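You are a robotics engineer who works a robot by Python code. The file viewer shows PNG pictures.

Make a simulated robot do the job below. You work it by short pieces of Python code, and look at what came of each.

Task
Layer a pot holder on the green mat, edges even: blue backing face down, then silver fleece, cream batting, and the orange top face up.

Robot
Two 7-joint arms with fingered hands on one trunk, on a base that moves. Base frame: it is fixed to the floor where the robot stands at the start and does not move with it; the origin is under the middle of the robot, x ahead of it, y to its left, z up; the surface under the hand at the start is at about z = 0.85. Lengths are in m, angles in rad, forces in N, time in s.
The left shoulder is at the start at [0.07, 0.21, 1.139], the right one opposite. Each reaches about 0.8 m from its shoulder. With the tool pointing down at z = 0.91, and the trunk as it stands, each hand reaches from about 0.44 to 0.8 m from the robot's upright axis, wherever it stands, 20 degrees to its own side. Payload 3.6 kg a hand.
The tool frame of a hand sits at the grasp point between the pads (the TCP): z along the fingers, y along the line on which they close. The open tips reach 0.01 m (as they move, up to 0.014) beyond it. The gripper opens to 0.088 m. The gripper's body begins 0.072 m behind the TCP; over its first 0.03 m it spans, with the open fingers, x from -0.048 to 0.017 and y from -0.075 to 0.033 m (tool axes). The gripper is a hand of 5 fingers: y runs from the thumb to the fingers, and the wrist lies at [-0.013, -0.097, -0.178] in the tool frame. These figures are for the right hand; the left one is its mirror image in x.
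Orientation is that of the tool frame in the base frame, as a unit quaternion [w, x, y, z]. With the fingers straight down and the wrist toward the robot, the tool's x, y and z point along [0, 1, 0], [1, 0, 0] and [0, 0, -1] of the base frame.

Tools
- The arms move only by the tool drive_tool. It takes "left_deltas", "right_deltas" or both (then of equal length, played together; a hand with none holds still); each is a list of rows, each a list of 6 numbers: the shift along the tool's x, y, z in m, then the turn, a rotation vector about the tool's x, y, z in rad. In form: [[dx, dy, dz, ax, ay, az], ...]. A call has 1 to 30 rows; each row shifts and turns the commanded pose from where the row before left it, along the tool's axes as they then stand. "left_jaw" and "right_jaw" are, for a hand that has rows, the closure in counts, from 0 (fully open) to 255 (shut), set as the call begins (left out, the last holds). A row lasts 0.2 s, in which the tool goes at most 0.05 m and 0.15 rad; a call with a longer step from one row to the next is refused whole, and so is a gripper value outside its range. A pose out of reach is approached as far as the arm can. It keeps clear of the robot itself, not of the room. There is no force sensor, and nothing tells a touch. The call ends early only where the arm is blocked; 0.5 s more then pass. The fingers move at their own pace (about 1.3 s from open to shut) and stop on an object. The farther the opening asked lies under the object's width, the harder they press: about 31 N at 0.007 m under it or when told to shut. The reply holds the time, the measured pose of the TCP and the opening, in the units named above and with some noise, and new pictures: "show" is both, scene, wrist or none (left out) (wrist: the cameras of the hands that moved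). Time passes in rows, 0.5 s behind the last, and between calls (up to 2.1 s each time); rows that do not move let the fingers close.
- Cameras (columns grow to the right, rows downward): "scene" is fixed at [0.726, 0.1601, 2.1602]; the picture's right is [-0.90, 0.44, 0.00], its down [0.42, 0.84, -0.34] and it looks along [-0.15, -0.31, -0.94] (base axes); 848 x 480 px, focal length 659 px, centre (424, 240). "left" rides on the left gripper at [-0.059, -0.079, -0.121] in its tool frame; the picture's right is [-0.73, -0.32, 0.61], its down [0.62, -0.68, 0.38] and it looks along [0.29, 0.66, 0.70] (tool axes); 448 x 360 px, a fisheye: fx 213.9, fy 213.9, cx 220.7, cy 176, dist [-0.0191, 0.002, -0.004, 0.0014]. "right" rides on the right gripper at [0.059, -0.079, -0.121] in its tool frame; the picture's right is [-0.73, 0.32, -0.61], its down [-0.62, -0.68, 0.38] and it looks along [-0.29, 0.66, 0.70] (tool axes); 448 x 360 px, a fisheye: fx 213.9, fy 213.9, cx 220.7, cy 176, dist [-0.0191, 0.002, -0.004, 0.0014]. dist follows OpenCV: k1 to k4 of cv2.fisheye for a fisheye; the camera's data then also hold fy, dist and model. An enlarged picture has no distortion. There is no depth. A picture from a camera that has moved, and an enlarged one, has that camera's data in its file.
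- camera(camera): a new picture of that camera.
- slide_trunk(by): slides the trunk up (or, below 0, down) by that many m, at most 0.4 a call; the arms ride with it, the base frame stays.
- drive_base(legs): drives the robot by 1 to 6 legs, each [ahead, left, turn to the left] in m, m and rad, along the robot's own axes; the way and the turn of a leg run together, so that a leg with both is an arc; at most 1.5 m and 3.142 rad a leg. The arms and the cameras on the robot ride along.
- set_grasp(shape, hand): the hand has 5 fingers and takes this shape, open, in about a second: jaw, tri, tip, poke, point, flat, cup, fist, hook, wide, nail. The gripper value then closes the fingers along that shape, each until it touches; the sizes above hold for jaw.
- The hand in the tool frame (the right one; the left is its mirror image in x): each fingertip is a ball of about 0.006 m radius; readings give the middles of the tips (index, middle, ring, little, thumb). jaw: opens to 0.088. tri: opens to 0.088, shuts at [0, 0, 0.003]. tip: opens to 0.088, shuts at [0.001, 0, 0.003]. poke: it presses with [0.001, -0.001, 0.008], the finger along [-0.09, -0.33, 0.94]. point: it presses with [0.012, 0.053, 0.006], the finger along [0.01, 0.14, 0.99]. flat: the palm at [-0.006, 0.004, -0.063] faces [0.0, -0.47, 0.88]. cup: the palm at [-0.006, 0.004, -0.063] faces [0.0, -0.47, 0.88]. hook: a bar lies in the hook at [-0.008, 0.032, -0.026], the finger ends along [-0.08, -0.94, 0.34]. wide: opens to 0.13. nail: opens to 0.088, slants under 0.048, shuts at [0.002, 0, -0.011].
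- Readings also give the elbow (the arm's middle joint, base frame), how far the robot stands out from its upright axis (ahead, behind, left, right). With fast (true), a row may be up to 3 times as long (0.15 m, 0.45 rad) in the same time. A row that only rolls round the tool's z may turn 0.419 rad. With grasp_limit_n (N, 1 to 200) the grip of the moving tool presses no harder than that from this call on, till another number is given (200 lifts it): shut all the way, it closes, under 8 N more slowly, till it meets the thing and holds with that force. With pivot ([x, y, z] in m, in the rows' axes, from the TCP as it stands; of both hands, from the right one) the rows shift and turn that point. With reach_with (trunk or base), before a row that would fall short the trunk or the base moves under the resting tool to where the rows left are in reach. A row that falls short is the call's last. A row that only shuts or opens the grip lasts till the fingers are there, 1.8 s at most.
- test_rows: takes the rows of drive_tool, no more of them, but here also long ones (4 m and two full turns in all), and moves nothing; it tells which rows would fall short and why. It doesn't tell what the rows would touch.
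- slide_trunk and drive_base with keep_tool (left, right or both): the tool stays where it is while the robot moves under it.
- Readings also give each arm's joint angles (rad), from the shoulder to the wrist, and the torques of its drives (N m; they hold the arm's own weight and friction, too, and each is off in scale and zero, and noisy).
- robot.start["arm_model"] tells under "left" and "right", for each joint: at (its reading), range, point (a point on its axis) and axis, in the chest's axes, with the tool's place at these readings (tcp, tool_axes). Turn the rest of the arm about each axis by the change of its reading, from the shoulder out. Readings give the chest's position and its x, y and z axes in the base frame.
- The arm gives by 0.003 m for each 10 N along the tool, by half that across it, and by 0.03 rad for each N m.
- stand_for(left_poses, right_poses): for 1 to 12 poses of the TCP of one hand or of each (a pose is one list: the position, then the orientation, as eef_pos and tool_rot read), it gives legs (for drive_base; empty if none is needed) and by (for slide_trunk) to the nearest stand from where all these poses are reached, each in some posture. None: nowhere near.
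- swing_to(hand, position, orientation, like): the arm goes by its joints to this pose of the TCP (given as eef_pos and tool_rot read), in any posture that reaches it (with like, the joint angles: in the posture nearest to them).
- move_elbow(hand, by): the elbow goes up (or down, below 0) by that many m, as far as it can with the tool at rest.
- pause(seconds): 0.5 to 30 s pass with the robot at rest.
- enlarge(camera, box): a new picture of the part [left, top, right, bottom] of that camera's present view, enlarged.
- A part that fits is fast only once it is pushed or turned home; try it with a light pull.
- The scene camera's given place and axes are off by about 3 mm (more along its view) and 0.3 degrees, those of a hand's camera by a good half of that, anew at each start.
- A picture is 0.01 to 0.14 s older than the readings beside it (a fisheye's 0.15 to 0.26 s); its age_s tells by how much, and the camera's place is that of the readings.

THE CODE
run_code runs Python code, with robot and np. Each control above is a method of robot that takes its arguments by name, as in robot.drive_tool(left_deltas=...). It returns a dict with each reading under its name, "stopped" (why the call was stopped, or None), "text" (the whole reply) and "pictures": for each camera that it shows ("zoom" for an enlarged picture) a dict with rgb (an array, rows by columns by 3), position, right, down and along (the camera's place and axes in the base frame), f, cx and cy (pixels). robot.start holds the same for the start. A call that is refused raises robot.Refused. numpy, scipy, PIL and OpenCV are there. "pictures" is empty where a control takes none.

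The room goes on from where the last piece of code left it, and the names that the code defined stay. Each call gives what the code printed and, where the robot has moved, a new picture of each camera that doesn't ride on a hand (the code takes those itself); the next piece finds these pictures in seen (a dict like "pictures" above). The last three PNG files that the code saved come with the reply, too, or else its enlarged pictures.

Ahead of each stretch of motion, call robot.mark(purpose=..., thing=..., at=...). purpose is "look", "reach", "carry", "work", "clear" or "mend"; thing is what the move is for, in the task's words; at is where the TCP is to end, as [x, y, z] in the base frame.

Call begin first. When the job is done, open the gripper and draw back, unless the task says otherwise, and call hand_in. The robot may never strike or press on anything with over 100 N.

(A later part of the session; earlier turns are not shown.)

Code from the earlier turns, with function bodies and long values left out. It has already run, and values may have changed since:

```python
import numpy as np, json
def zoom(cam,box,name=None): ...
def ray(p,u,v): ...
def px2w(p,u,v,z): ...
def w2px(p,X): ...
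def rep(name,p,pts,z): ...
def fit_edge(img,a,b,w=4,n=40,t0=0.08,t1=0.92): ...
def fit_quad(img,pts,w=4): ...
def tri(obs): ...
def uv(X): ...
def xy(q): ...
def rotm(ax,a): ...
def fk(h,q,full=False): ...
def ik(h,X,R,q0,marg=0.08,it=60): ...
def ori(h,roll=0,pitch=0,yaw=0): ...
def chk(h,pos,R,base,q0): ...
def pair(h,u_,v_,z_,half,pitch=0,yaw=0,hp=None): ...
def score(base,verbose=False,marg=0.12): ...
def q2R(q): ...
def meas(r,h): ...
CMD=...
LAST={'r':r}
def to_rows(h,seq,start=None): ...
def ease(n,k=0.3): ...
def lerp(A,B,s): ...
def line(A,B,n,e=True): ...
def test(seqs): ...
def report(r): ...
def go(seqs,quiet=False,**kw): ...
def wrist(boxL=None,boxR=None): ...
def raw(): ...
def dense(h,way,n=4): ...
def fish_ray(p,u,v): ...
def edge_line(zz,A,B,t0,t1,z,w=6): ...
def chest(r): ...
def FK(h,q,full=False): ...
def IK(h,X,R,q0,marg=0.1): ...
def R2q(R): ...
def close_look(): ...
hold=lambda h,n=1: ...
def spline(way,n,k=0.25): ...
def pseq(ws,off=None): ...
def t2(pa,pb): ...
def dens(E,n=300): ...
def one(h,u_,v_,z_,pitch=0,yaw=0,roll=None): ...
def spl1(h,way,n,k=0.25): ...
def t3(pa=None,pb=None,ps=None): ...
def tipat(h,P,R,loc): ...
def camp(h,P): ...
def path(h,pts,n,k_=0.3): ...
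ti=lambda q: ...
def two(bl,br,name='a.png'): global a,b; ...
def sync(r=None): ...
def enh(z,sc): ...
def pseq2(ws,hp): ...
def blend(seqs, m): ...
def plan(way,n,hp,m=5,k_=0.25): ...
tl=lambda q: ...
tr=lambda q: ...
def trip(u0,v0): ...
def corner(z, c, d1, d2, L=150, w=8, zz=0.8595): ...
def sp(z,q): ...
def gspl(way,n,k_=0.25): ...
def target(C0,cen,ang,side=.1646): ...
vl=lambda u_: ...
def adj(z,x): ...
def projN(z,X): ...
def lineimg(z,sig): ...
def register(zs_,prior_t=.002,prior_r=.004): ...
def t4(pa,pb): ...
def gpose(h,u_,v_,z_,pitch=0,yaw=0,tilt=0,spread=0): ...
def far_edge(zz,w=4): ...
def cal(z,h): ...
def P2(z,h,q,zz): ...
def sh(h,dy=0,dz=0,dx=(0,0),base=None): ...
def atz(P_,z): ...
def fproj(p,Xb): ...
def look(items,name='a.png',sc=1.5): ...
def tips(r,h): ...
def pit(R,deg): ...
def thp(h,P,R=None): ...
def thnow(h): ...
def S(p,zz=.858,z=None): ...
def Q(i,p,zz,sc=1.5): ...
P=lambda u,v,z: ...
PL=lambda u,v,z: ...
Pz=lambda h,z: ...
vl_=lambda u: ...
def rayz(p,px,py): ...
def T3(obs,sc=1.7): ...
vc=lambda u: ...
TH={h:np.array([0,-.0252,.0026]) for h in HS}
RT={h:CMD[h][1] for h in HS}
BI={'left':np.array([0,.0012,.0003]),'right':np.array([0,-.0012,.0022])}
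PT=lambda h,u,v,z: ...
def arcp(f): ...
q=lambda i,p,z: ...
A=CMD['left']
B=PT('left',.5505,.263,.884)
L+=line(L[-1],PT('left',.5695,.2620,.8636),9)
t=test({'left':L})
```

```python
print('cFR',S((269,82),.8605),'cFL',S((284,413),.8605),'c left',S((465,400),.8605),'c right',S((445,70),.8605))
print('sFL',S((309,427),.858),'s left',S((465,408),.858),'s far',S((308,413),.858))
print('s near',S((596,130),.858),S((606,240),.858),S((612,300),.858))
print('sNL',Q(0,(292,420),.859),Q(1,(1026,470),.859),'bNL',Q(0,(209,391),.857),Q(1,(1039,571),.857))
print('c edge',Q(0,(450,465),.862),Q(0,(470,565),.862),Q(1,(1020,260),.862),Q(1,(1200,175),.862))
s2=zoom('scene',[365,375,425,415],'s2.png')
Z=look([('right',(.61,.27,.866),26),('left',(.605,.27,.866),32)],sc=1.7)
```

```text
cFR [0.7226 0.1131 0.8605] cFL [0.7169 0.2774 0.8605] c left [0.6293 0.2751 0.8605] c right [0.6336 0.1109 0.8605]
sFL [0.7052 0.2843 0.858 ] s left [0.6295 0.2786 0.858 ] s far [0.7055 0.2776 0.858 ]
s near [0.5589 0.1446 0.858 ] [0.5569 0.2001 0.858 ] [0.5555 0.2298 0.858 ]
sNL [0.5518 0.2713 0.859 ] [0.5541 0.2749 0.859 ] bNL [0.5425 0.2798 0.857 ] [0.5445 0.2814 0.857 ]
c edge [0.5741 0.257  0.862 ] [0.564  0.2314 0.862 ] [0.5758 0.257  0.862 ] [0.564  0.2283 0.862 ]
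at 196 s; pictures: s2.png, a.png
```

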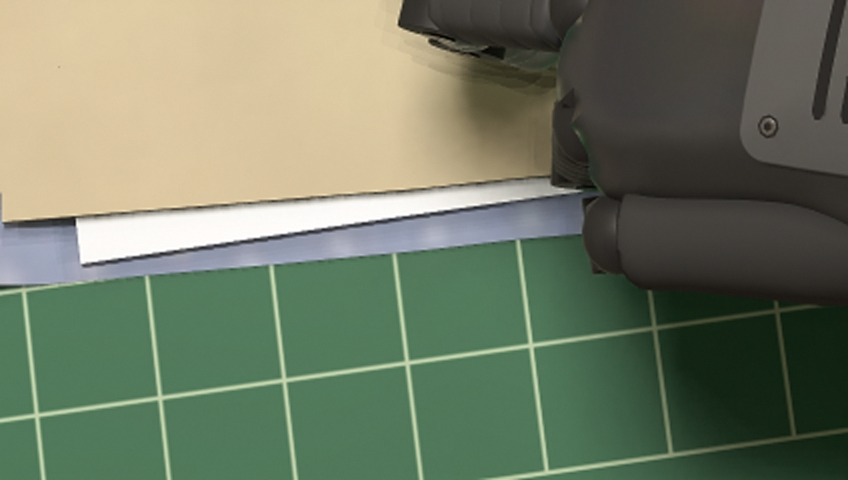

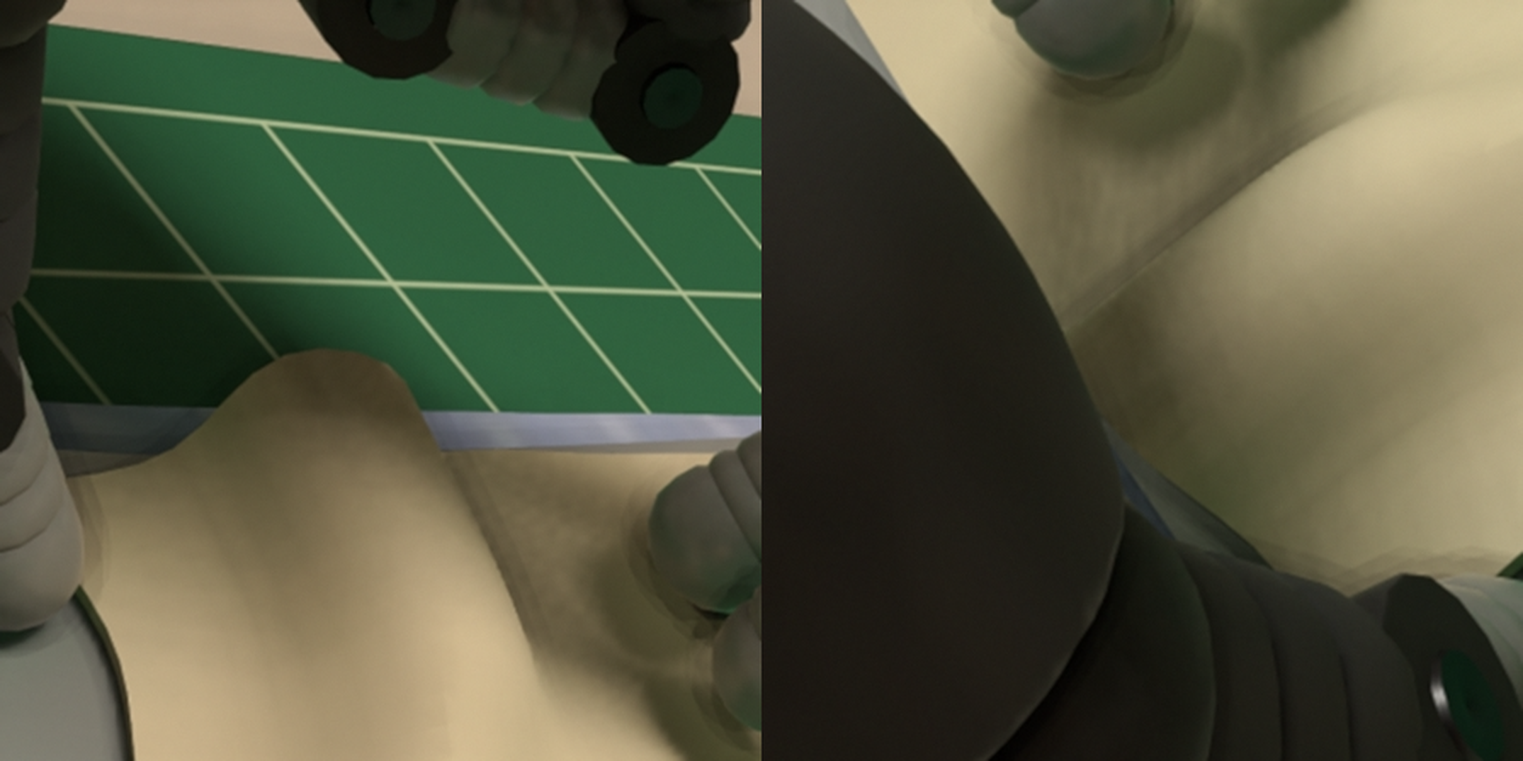

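```python
TH['left']=np.array([0,-.0308,.0024])
L=[PT('left',.5685,.2620,.868),PT('left',.5675,.2620,.880),PT('left',.576,.260,.892),PT('left',.600,.253,.897),PT('left',.630,.245,.895),PT('left',.654,.238,.887),PT('left',.664,.2355,.877),PT('left',.665,.235,.869),PT('left',.665,.235,.8660),PT('left',.665,.235,.8655)]
L+=line(L[-1],PT('left',.673,.233,.8655),5)
t=test({'left':L})
if 'every row' in t['text']:
    robot.mark(purpose='mend',thing='silver fleece',at=list(map(float,xy(L[-1][0]))))
    go({'left':L})
    s=zoom('scene',[335,290,455,410],'s.png')
    Z=look([('right',(.585,.262,.866),52),('left',(.585,.262,.866),62),('left',(.585,.125,.866),45),('right',(.585,.125,.866),55)])
```

```text
every row is in reach
left fingertips at the last pose, as now bent (base frame): [[0.753, -0.102, 0.873], [0.763, -0.089, 0.873], [0.738, -0.051, 0.917], [0.743, -0.042, 0.921], [0.71, -0.058, 0.865]]
left pos [0.7007 0.2268 0.8735] err mm [-1.9  1.8  1.4] rot err [-0.08  0.33 -0.  ] open 0.0495
    index [0.7291 0.2114 0.8751] thumb [0.6699 0.2348 0.8673] loc [-0.0081  0.0312  0.0028] [ 0.0004 -0.0324  0.002 ]
    q [1.677, 1.023, -2.033, 1.808, 0.876, -0.586, 0.99] tq [14.21, -1.07, 6.68, -0.85, -0.31, 0.43, 0.15] el [0.37 0.44 1.14]
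right pos [0.5898 0.1284 0.8718] err mm [ 0.9 -1.1  1.8] rot err [ 0.37 -0.22  0.01] open 0.0373
    index [0.609  0.1457 0.8722] thumb [0.5665 0.119  0.8672] loc [0.0082 0.0244 0.0023] [ 0.0005 -0.0254  0.002 ]
    q [1.442, 0.07, -1.759, 1.742, 0.649, -1.23, 1.501] tq [16.48, -0.81, 6.76, 0.46, -0.48, -0.05, 0.02] el [ 0.49 -0.22  1.09]
stopped None chest [ 0.1241 -0.0169  1.1395] t 199.8
at 200 s; pictures: scene, s.png, a.png
```

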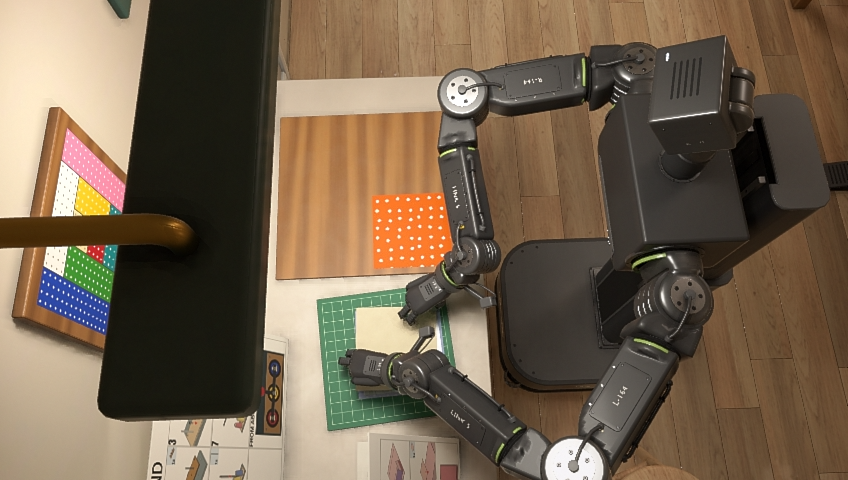

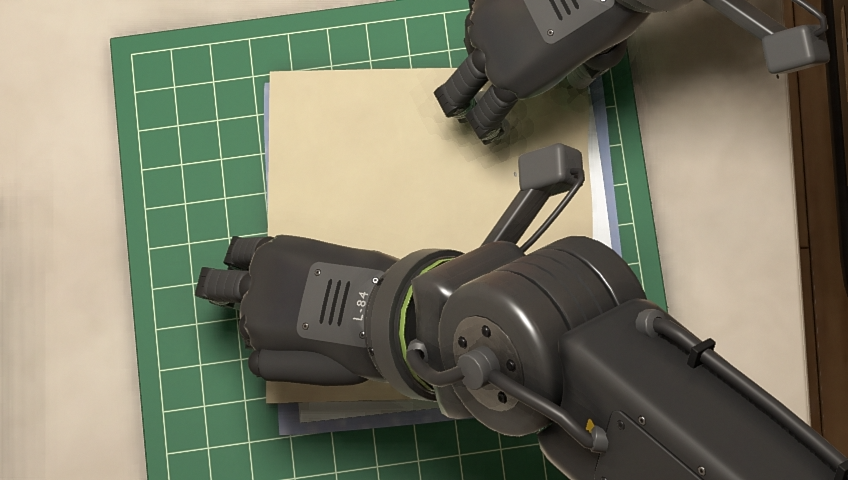

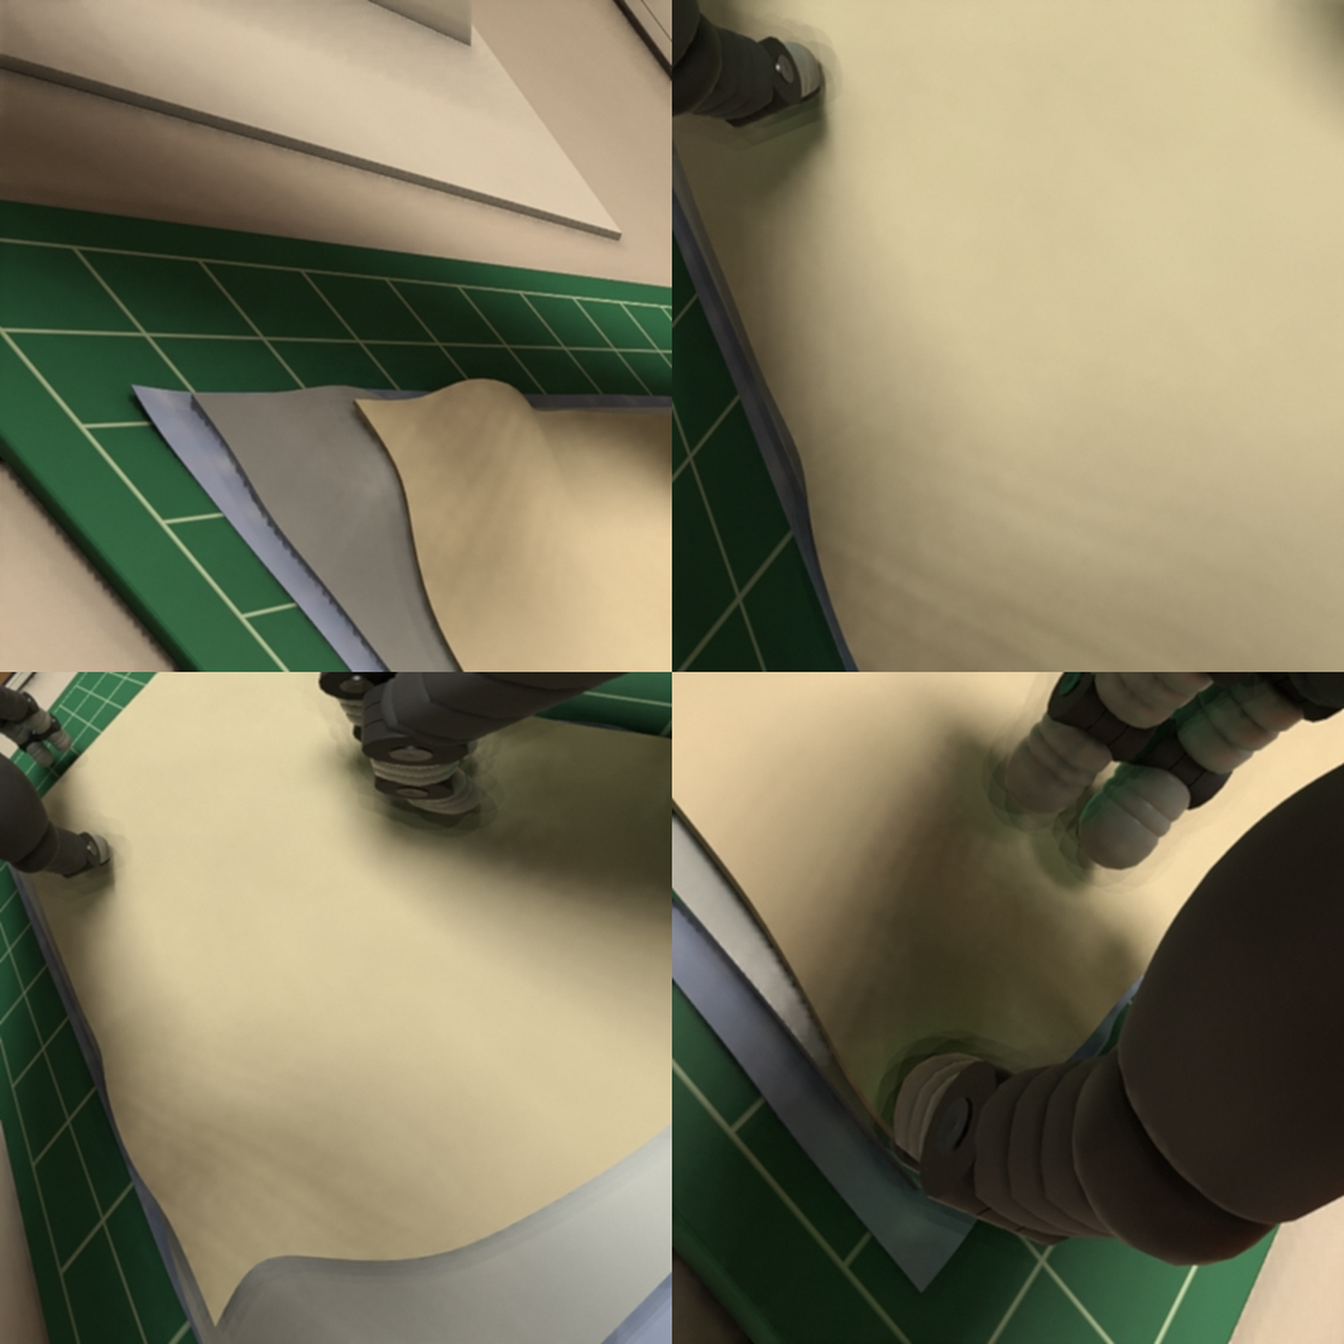

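```python
s2=zoom('scene',[360,370,420,410],'s2.png')
print('cFR',S((270,72),.8605),'cFL',S((267,403),.8605),'c right',S((455,68),.8605))
print('sFL',S((300,421),.858),'s left',S((440,408),.858))
print('sNL',Q(0,(195,394),.859),'bNL',Q(0,(132,385),.857),'cNL',Q(0,(354,400),.863))
print('s near',S((596,130),.858),S((607,230),.858))
```

```text
cFR [0.722  0.108  0.8605] cFL [0.7251 0.2723 0.8605] c right [0.6286 0.1101 0.8605]
sFL [0.7095 0.2812 0.858 ] s left [0.6416 0.2781 0.858 ]
sNL [0.5499 0.2759 0.859 ] bNL [0.5425 0.2793 0.857 ] cNL [0.5745 0.2721 0.863 ]
s near [0.5589 0.1446 0.858 ] [0.5561 0.1952 0.858 ]
at 200 s; pictures: s2.png
```

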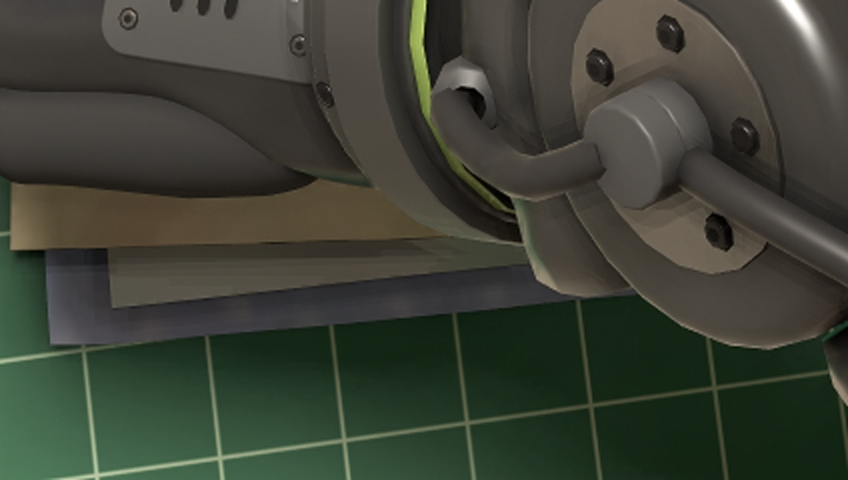

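```python
A=CMD['left']; B=(A[0]+[-.0050,.0035,.0003],A[1])
robot.mark(purpose='mend',thing='cream batting',at=list(map(float,xy(B[0]))))
go({'left':line(A,B,4)})
s=zoom('scene',[335,290,455,410],'s.png')
s2=zoom('scene',[360,370,420,410],'s2.png')
```

```text
left pos [0.6964 0.2281 0.8719] err mm [-1.2 -0.4 -0.5] rot err [0.07 0.34 0.16] open 0.0471
    index [0.7248 0.2127 0.8734] thumb [0.6697 0.2333 0.8643] loc [-0.0081  0.0312  0.0028] [-0.0012 -0.0279  0.004 ]
    q [1.677, 1.04, -2.046, 1.824, 0.852, -0.581, 1.007] tq [14.29, 0.88, 5.59, -1.23, -0.05, 0.1, -0.01] el [0.37 0.44 1.15]
right pos [0.5898 0.1281 0.8718] err mm [ 1.  -1.4  1.8] rot err [ 0.37 -0.22  0.01] open 0.0373
    index [0.609  0.1454 0.8722] thumb [0.5666 0.1187 0.8672] loc [0.0082 0.0244 0.0023] [ 0.0005 -0.0254  0.002 ]
    q [1.436, 0.068, -1.763, 1.738, 0.642, -1.227, 1.503] tq [16.46, -1.33, 6.65, 0.37, -0.53, -0.05, 0.02] el [ 0.49 -0.23  1.1 ]
stopped None chest [ 0.1243 -0.0172  1.1416] t 201.2
at 201 s; pictures: scene, s.png, s2.png
```

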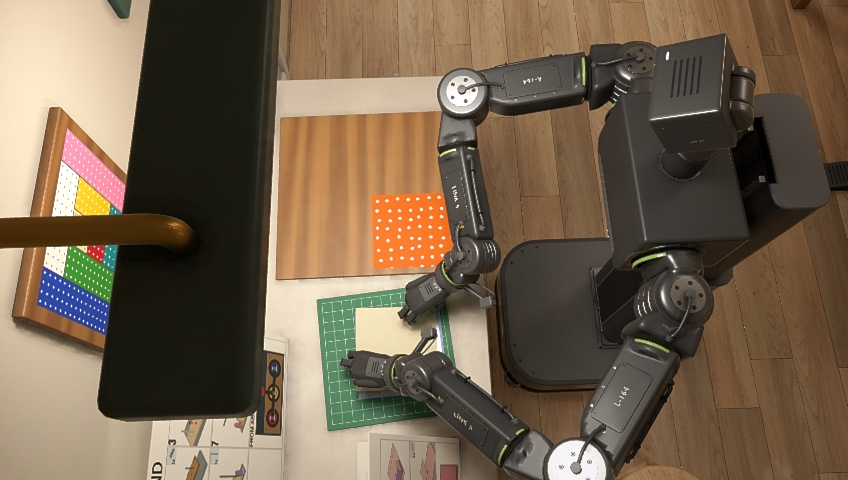

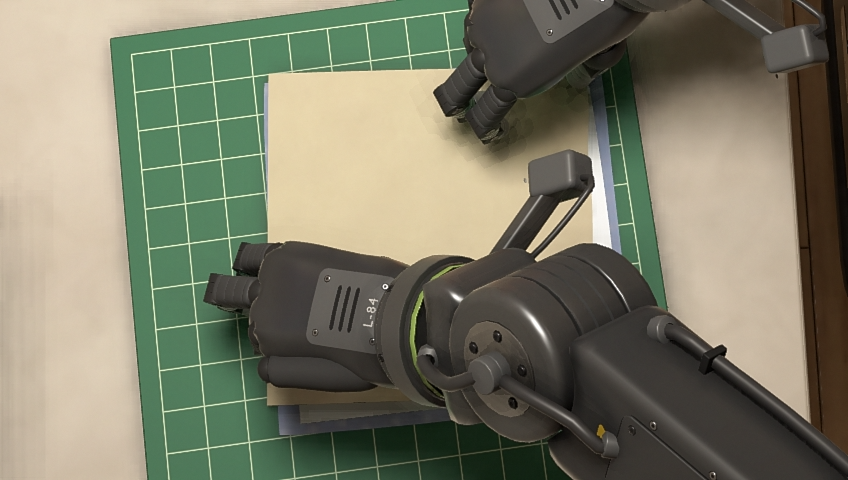

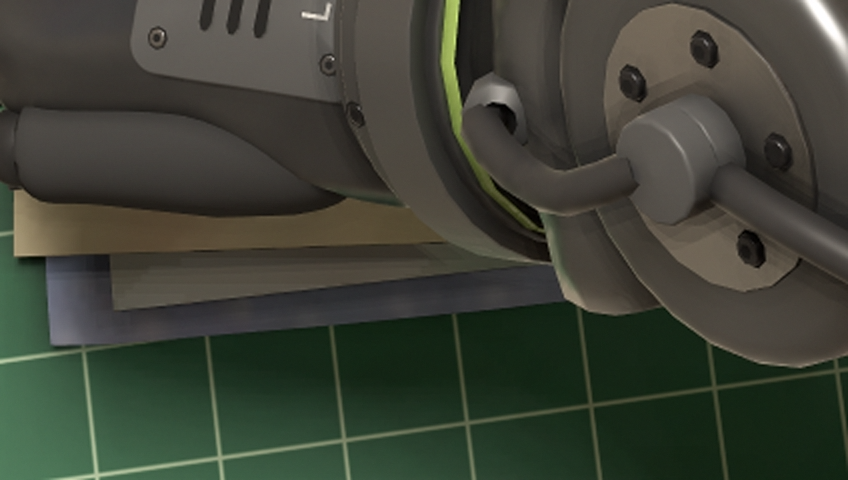

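```python
A=CMD['left']; B=(A[0]+[-.0036,.0036,.0004],A[1])
go({'left':line(A,B,4)})
s=zoom('scene',[335,290,455,410],'s.png')
s2=zoom('scene',[360,370,420,410],'s2.png')
```

```text
left pos [0.6953 0.2327 0.8726] err mm [ 1.3  0.5 -0.2] rot err [0.07 0.34 0.16] open 0.0501
    index [0.7238 0.2173 0.8741] thumb [0.6638 0.2416 0.8668] loc [-0.0081  0.0312  0.0028] [ 0.0013 -0.0332  0.0014]
    q [1.681, 1.058, -2.047, 1.838, 0.85, -0.581, 1.0] tq [14.93, 0.11, 6.44, -1.38, -0.18, 0.33, 0.07] el [0.37 0.45 1.15]
right pos [0.5898 0.1284 0.8718] err mm [ 0.9 -1.1  1.8] rot err [ 0.37 -0.22  0.01] open 0.0373
    index [0.609  0.1457 0.8722] thumb [0.5665 0.119  0.8672] loc [0.0082 0.0244 0.0023] [ 0.0005 -0.0254  0.002 ]
    q [1.436, 0.068, -1.763, 1.74, 0.642, -1.227, 1.503] tq [16.34, -0.25, 6.71, 0.42, -0.51, -0.01, 0.03] el [ 0.49 -0.23  1.1 ]
stopped None chest [ 0.1244 -0.0169  1.1415] t 202.6
at 203 s; pictures: scene, s.png, s2.png
```

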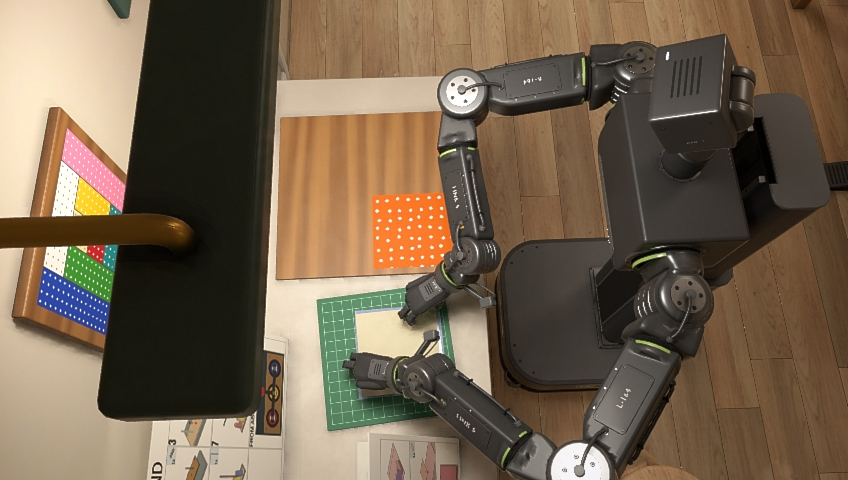

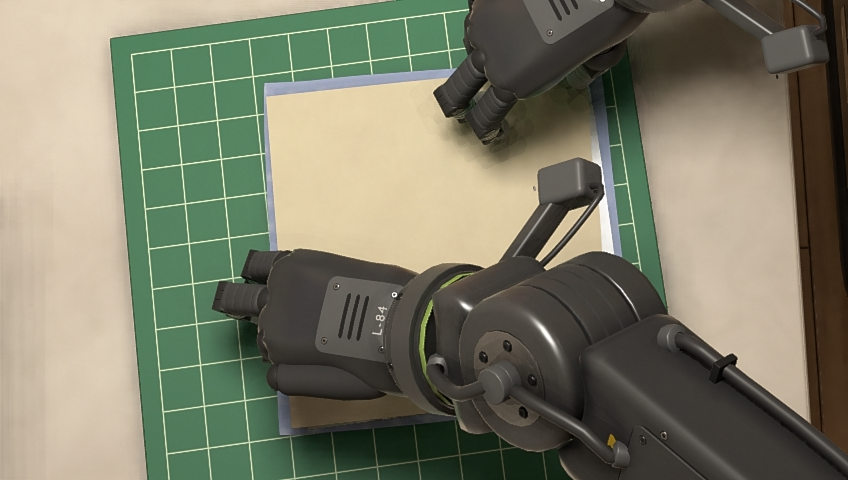

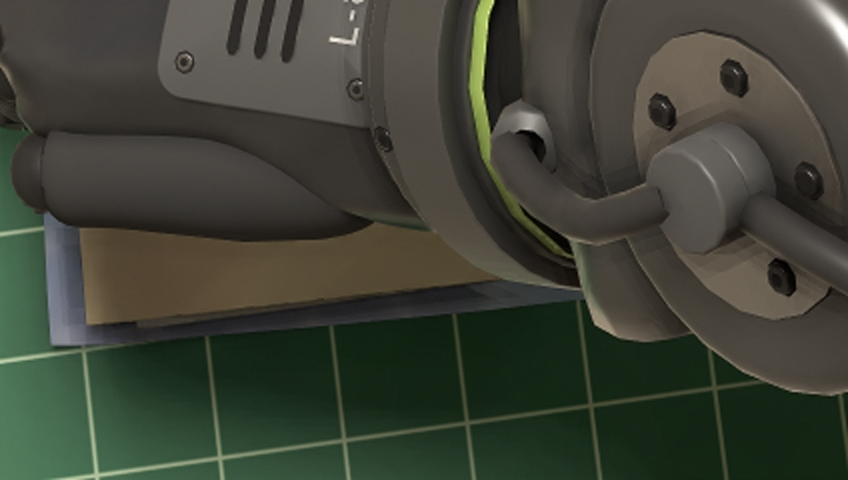

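```python
print('cFR',S((267,97),.8605),'cFL',S((87,324),.8605,s2),'sFL',S((137,328),.858,s2),'bFL',S((51,345),.856,s2))
Z=look([('right',(.575,.262,.866),40),('left',(.565,.255,.866),62)],sc=1.7)
```

```text
cFR [0.7236 0.1208 0.8605] cFL [0.7133 0.2847 0.8605] sFL [0.7055 0.2853 0.858 ] bFL [0.7196 0.2872 0.856 ]
at 203 s; pictures: a.png
```

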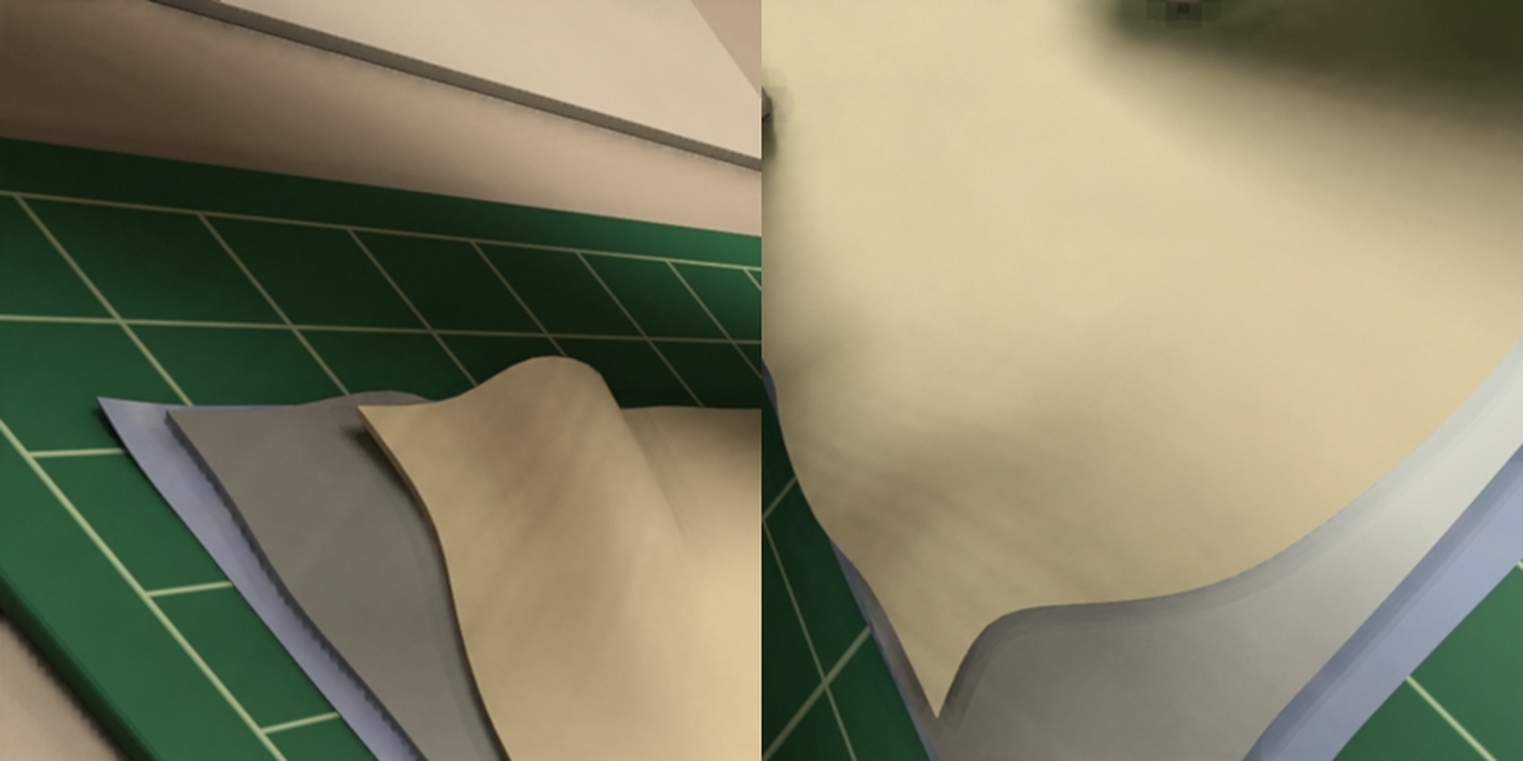

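```python
print('cNL',T3([(0,(358,406)),(1,(938,717))]))
print('c edge',q(0,(430,505),.865),q(0,(460,620),.863),q(0,(512,760),.861),q(1,(1010,612),.865),q(1,(1230,575),.863),q(1,(1440,425),.861))
print('sNL',q(0,(169,410),.859),'bNL',q(0,(97,397),.857),'s near',q(0,(425,760),.858),q(1,(1245,755),.858))
print('crest',q(0,(555,356),.872),q(1,(830,535),.872),'far foot',q(0,(622,408),.861))
```

```text
cNL (array([0.565 , 0.272 , 0.8652]), [0.5, 0.5])
c edge [0.5655 0.2553 0.865 ] [0.5608 0.2388 0.863 ] [0.5569 0.219  0.861 ] [0.5674 0.2532 0.865 ] [0.5597 0.2226 0.863 ] [0.5586 0.1881 0.861 ]
sNL [0.5471 0.2756 0.859 ] bNL [0.5417 0.2792 0.857 ] s near [0.5491 0.2231 0.858 ] [0.5499 0.2374 0.858 ]
crest [0.5925 0.2757 0.872 ] [0.5842 0.274  0.872 ] far foot [0.6088 0.2784 0.861 ]
at 203 s; pictures: none, as the robot has not moved
```

```python
BI['left']=np.array([0,.0008,0])
A=CMD['left']
L=[(A[0]+[0,0,.004],A[1]),(A[0]+[0,0,.015],A[1])]+[PT('left',.652,.245,.892),PT('left',.625,.250,.897),PT('left',.592,.256,.897),PT('left',.566,.2605,.892),PT('left',.5565,.262,.881),PT('left',.556,.262,.870),PT('left',.556,.262,.8645),PT('left',.556,.262,.8637)]
L+=line(L[-1],PT('left',.5635,.2615,.8637),5)
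L+=[PT('left',.5635,.2615,.8648),PT('left',.5635,.2615,.868),PT('left',.5635,.2615,.877),PT('left',.565,.2615,.884)]
robot.mark(purpose='mend',thing='silver fleece',at=list(map(float,xy(L[-5][0]))))
go({'left':L})
s=zoom('scene',[335,290,455,410],'s.png')
Z=look([('right',(.58,.262,.866),44),('left',(.58,.258,.866),55)],sc=1.7)
```

```text
left pos [0.5938 0.2542 0.8897] err mm [-0.5  0.7 -0.9] rot err [0.02 0.09 0.06] open 0.0498
    index [0.6222 0.2388 0.8914] thumb [0.5642 0.2617 0.8826] loc [-0.0081  0.0312  0.0028] [ 0.0003 -0.0312  0.0029]
    q [1.689, 1.395, -2.014, 2.22, 0.754, -0.707, 0.976] tq [10.69, -0.67, 6.9, 0.1, -0.16, 0.4, 0.11] el [0.28 0.49 1.14]
right pos [0.5899 0.1283 0.8717] err mm [ 1.1 -1.1  1.7] rot err [ 0.37 -0.22  0.01] open 0.0373
    index [0.6091 0.1456 0.8721] thumb [0.5667 0.1189 0.8671] loc [0.0082 0.0244 0.0023] [ 0.0005 -0.0254  0.002 ]
    q [1.436, 0.07, -1.763, 1.738, 0.642, -1.225, 1.503] tq [16.14, -1.1, 6.73, 0.47, -0.5, -0.06, 0.04] el [ 0.49 -0.23  1.1 ]
stopped None chest [ 0.1249 -0.0173  1.1423] t 206.9
at 207 s; pictures: scene, s.png, a.png
```

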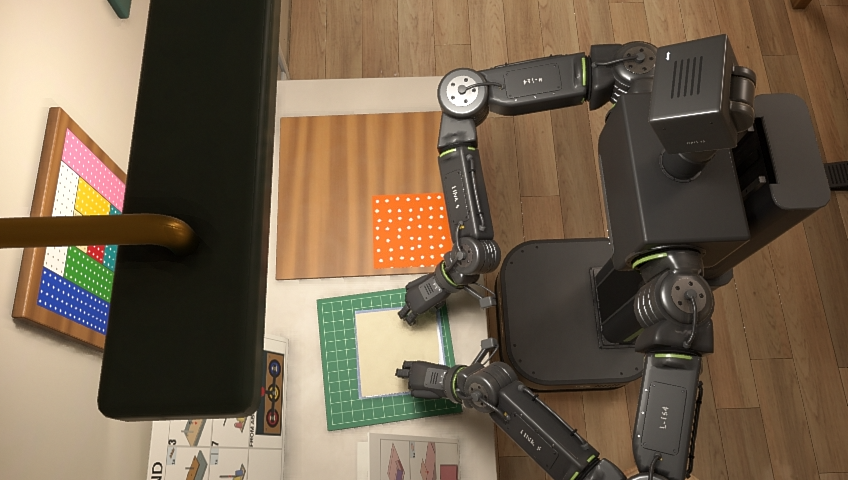

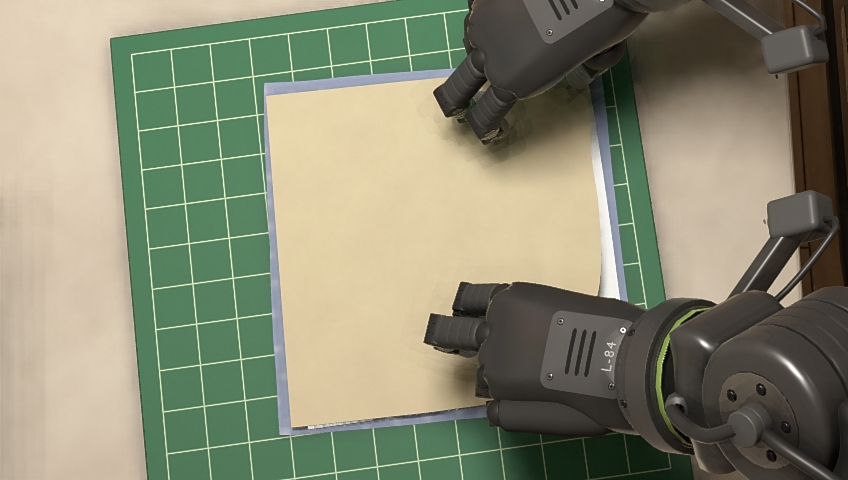

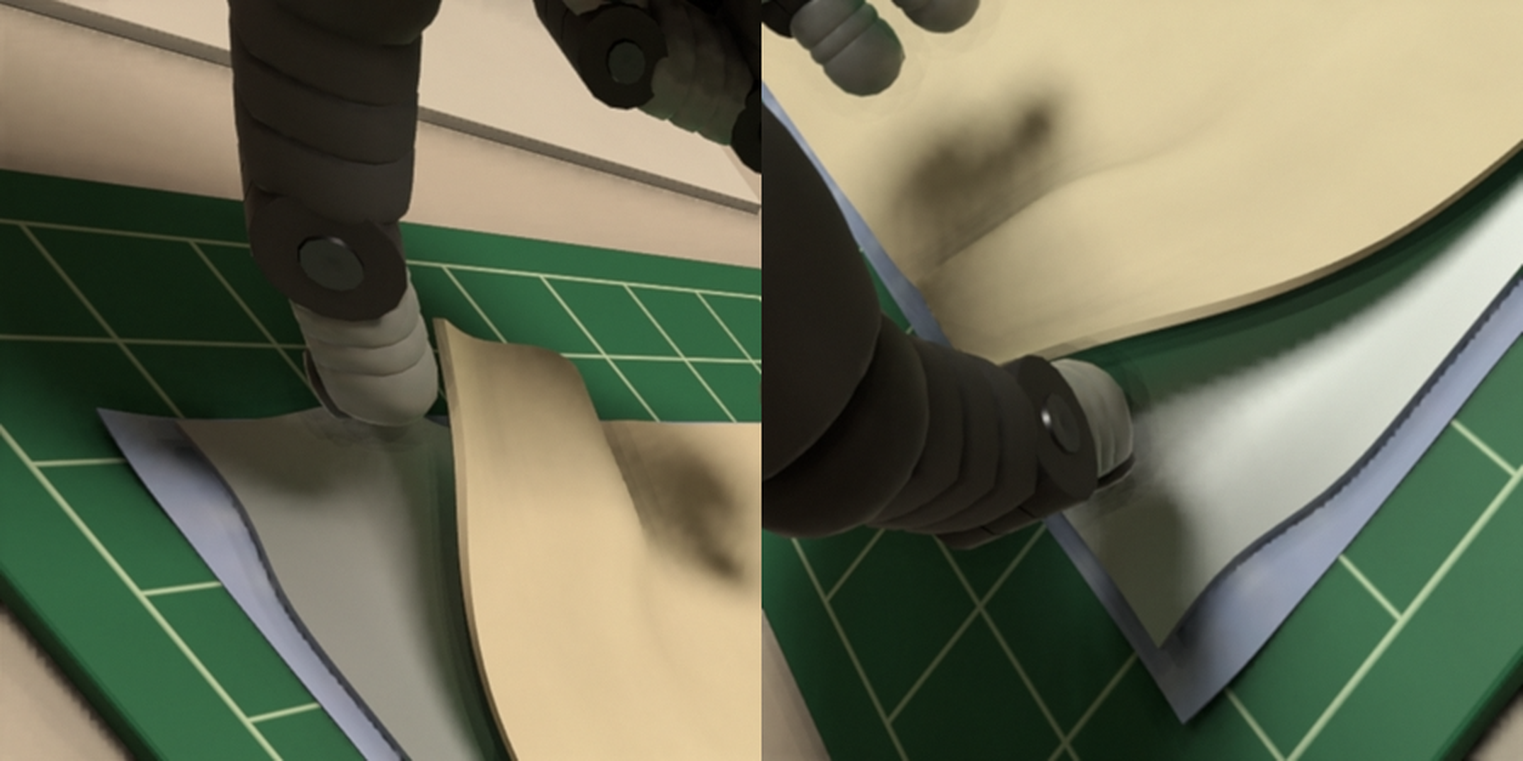

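```python
RL0=pit(RT['left'],-7.7)
def PL0(u,v,z,R=None): return thp('left',np.array([u,v,z])-BI['left'],RL0 if R is None else R)
A=CMD['left']
L=[PT('left',.560,.2625,.8845),PT('left',.555,.2635,.887),PL0(.554,.2635,.893,pit(RT['left'],-1.5)),PL0(.559,.263,.897,pit(RT['left'],-3.8)),PL0(.568,.2615,.896,pit(RT['left'],-6)),PL0(.574,.2605,.891)]
robot.mark(purpose='work',thing='cream batting',at=list(map(float,xy(PL0(.574,.2605,.866)[0]))))
go({'left':L})
s=zoom('scene',[335,290,455,410],'s.png')
Z=look([('right',(.58,.262,.866),44),('left',(.58,.258,.866),55)],sc=1.7)
```

```text
left pos [0.6028 0.2521 0.8941] err mm [-1.1 -0.3  0.6] rot err [-0.11  0.17  0.05] open 0.0498
    index [0.6312 0.2367 0.8916] thumb [0.5726 0.2597 0.8912] loc [-0.0081  0.0312  0.0028] [ 0.0003 -0.0312  0.0029]
    q [1.871, 1.29, -2.133, 2.135, 1.026, -0.782, 0.852] tq [10.99, -3.52, 7.1, -0.68, -0.13, 0.44, 0.08] el [0.3  0.48 1.15]
right pos [0.5902 0.1284 0.8718] err mm [ 1.4 -1.1  1.8] rot err [ 0.37 -0.22  0.01] open 0.0373
    index [0.6094 0.1456 0.8722] thumb [0.567  0.119  0.8672] loc [0.0082 0.0244 0.0023] [ 0.0005 -0.0254  0.002 ]
    q [1.454, 0.068, -1.765, 1.745, 0.658, -1.227, 1.508] tq [15.78, -1.4, 6.66, 0.36, -0.52, -0.06, 0.05] el [ 0.5  -0.22  1.1 ]
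stopped None chest [ 0.1249 -0.0166  1.1375] t 208.5
at 209 s; pictures: scene, s.png, a.png
```

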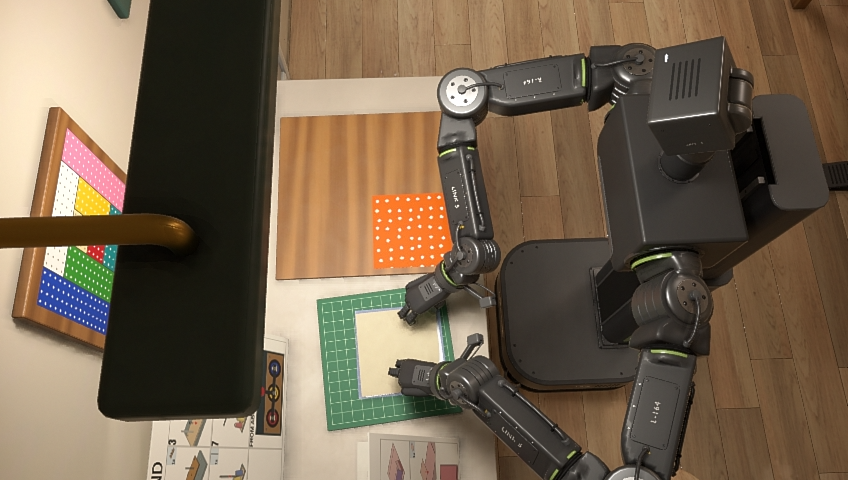

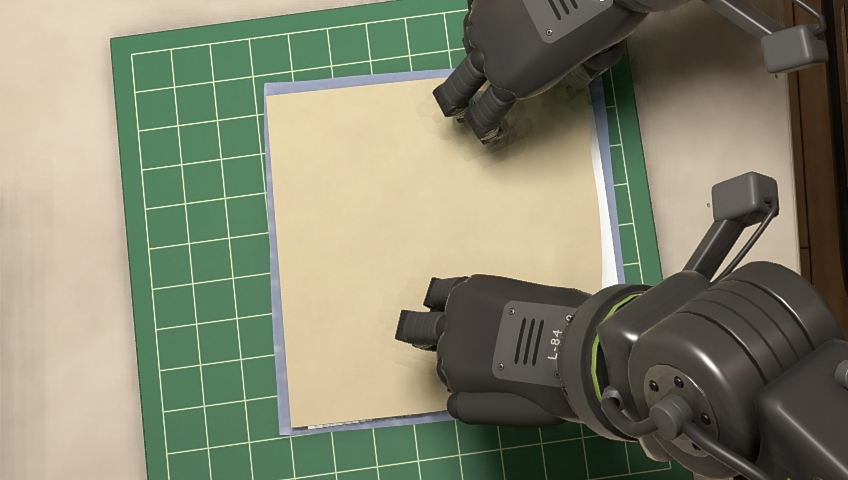

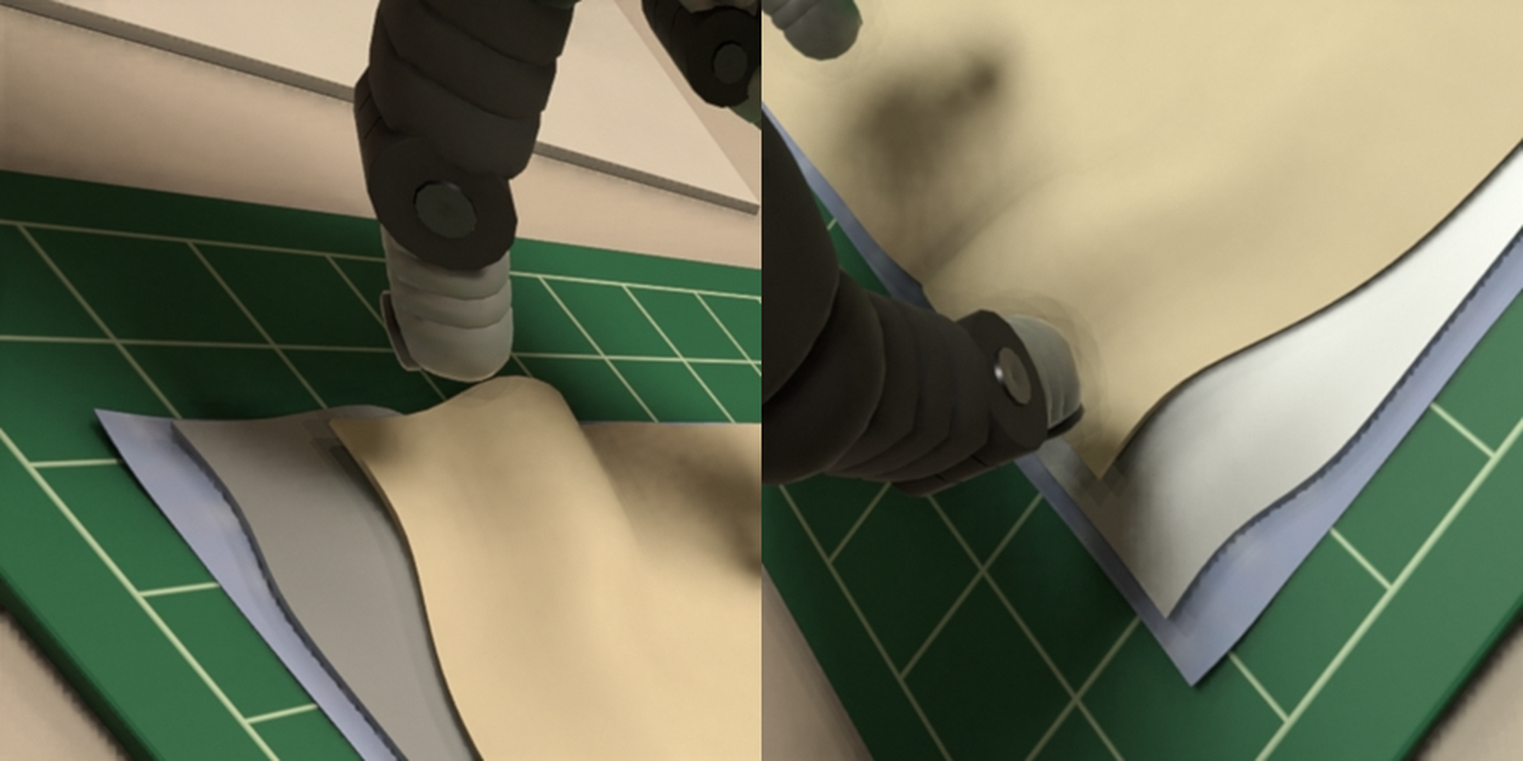

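```python
print('cNL',T3([(0,(330,420)),(1,(1101,477))]),'crest',q(0,(515,377),.872))
BI['left']=np.array([-.0006,.0003,.0003])
L=[PL0(.581,.2615,.888),PL0(.587,.262,.883),PL0(.5868,.262,.877),PL0(.5845,.2622,.872),PL0(.5822,.2625,.8685),PL0(.581,.2625,.8660),PL0(.5808,.2625,.8650)]
go({'left':L})
print(np.round(tips(LAST['r'],'left')[[0,1,4]],4))
s=zoom('scene',[335,290,455,410],'s.png')
Z=look([('right',(.58,.262,.866),44),('left',(.58,.258,.866),55)],sc=1.7)
```

```text
cNL (array([0.5663, 0.2727, 0.8634]), [0.8, 0.8]) crest [0.5915 0.2746 0.872 ]
left pos [0.6113 0.2551 0.8686] err mm [0.  0.2 1.4] rot err [0.06 0.02 0.05] open 0.0501
    index [0.6397 0.2397 0.8661] thumb [0.5811 0.2627 0.8656] loc [-0.0081  0.0312  0.0028] [ 0.0003 -0.0312  0.0029]
    q [1.792, 1.257, -2.135, 2.08, 0.951, -0.717, 0.892] tq [8.1, -2.88, 4.24, -0.26, 0.24, 0.17, 0.07] el [0.31 0.48 1.15]
right pos [0.5898 0.1282 0.8719] err mm [ 0.9 -1.3  1.9] rot err [ 0.37 -0.22  0.01] open 0.0373
    index [0.609  0.1454 0.8723] thumb [0.5665 0.1188 0.8673] loc [0.0082 0.0244 0.0023] [ 0.0005 -0.0254  0.002 ]
    q [1.454, 0.068, -1.765, 1.744, 0.658, -1.225, 1.508] tq [15.77, -1.43, 6.74, 0.08, -0.47, -0.01, 0.01] el [ 0.5  -0.22  1.1 ]
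stopped None chest [ 0.1242 -0.017   1.1377] t 210.3
[[0.6397 0.2397 0.8661]
 [0.6439 0.2546 0.8655]
 [0.5811 0.2627 0.8656]]
at 210 s; pictures: scene, s.png, a.png
```

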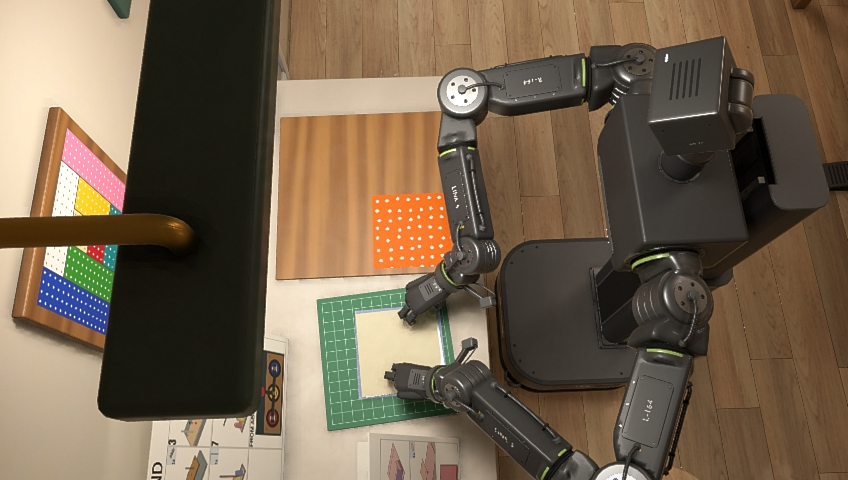

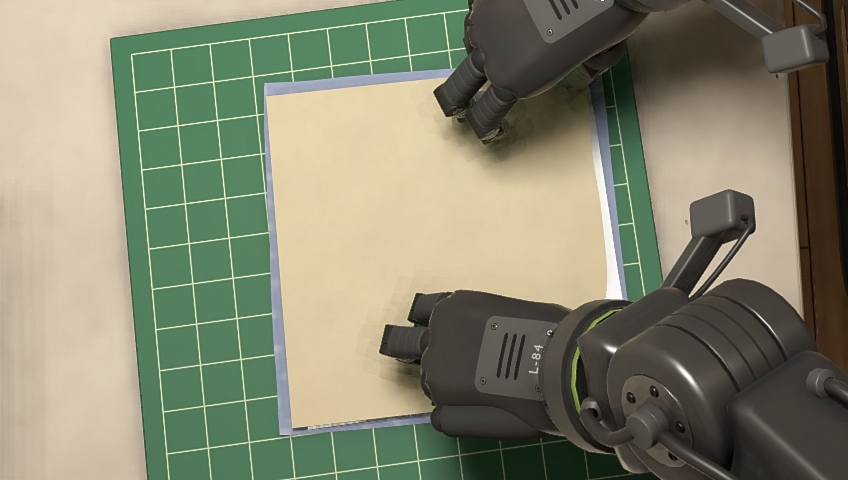

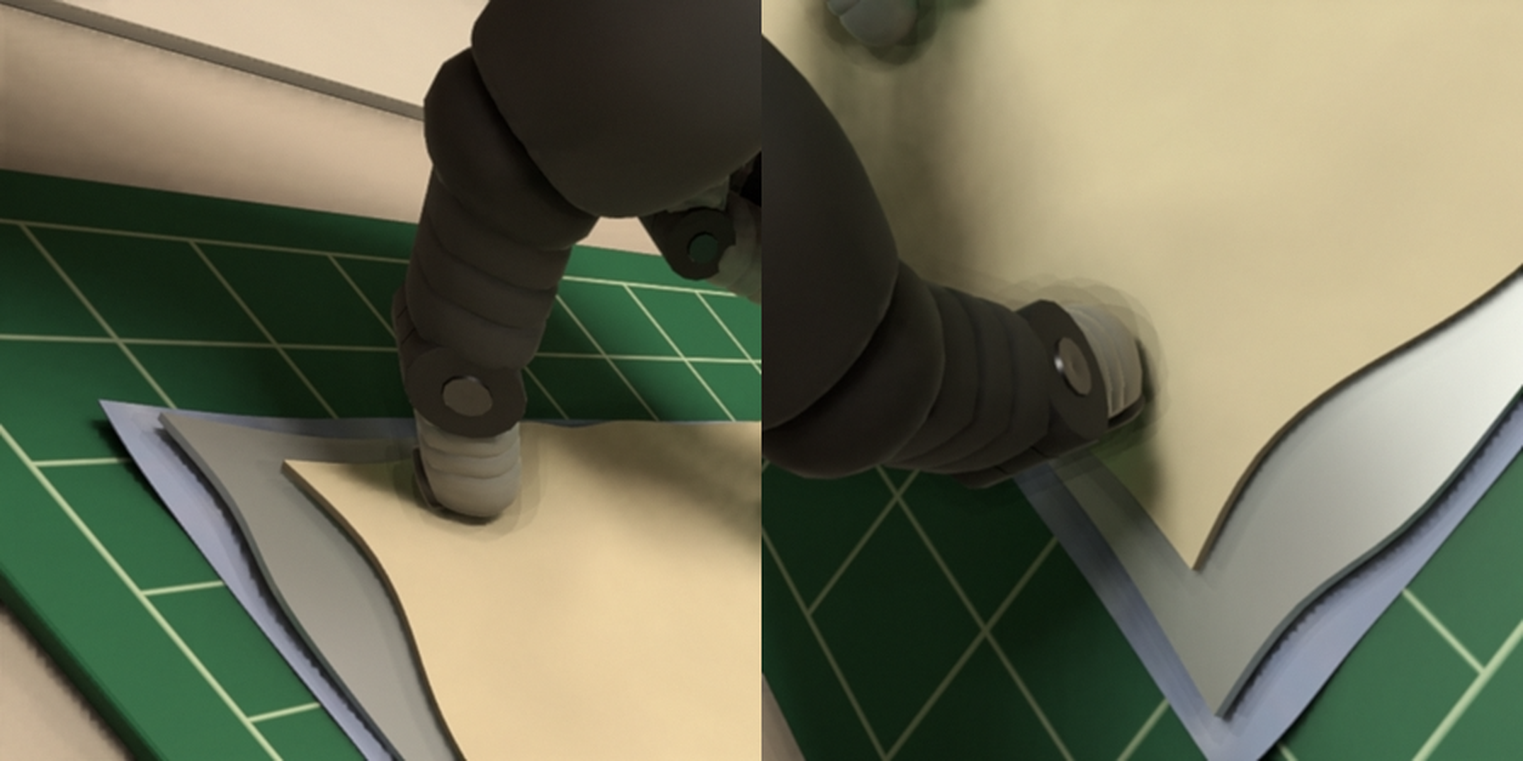

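```python
print('cNL',T3([(0,(284,461)),(1,(1196,570))]),q(0,(284,461),.863),q(1,(1196,570),.863))
print('sNL',T3([(0,(163,413)),(1,(1218,715))]),'bNL',q(0,(100,400),.858))
print('c edge',q(0,(385,575),.865),q(0,(467,760),.861),q(1,(1290,425),.865),q(1,(1520,268),.861))
print('c left',q(0,(410,460),.861),q(0,(540,422),.863),q(0,(760,423),.861))
print(S((607,280),.861),S((603,200),.861),S((593,130),.861))
```

```text
cNL (array([0.5575, 0.269 , 0.8597]), [0.4, 0.4]) [0.5559 0.2656 0.863 ] [0.5562 0.2679 0.863 ]
sNL (array([0.5467, 0.2754, 0.8608]), [0.3, 0.3]) bNL [0.5425 0.2799 0.858 ]
c edge [0.5574 0.2445 0.865 ] [0.5542 0.2174 0.861 ] [0.5586 0.25   0.865 ] [0.5545 0.2228 0.861 ]
c left [0.5742 0.2684 0.861 ] [0.5985 0.2753 0.863 ] [0.6514 0.2808 0.861 ]
[0.5575 0.2204 0.861 ] [0.5574 0.1807 0.861 ] [0.5605 0.1452 0.861 ]
at 210 s; pictures: none, as the robot has not moved
```

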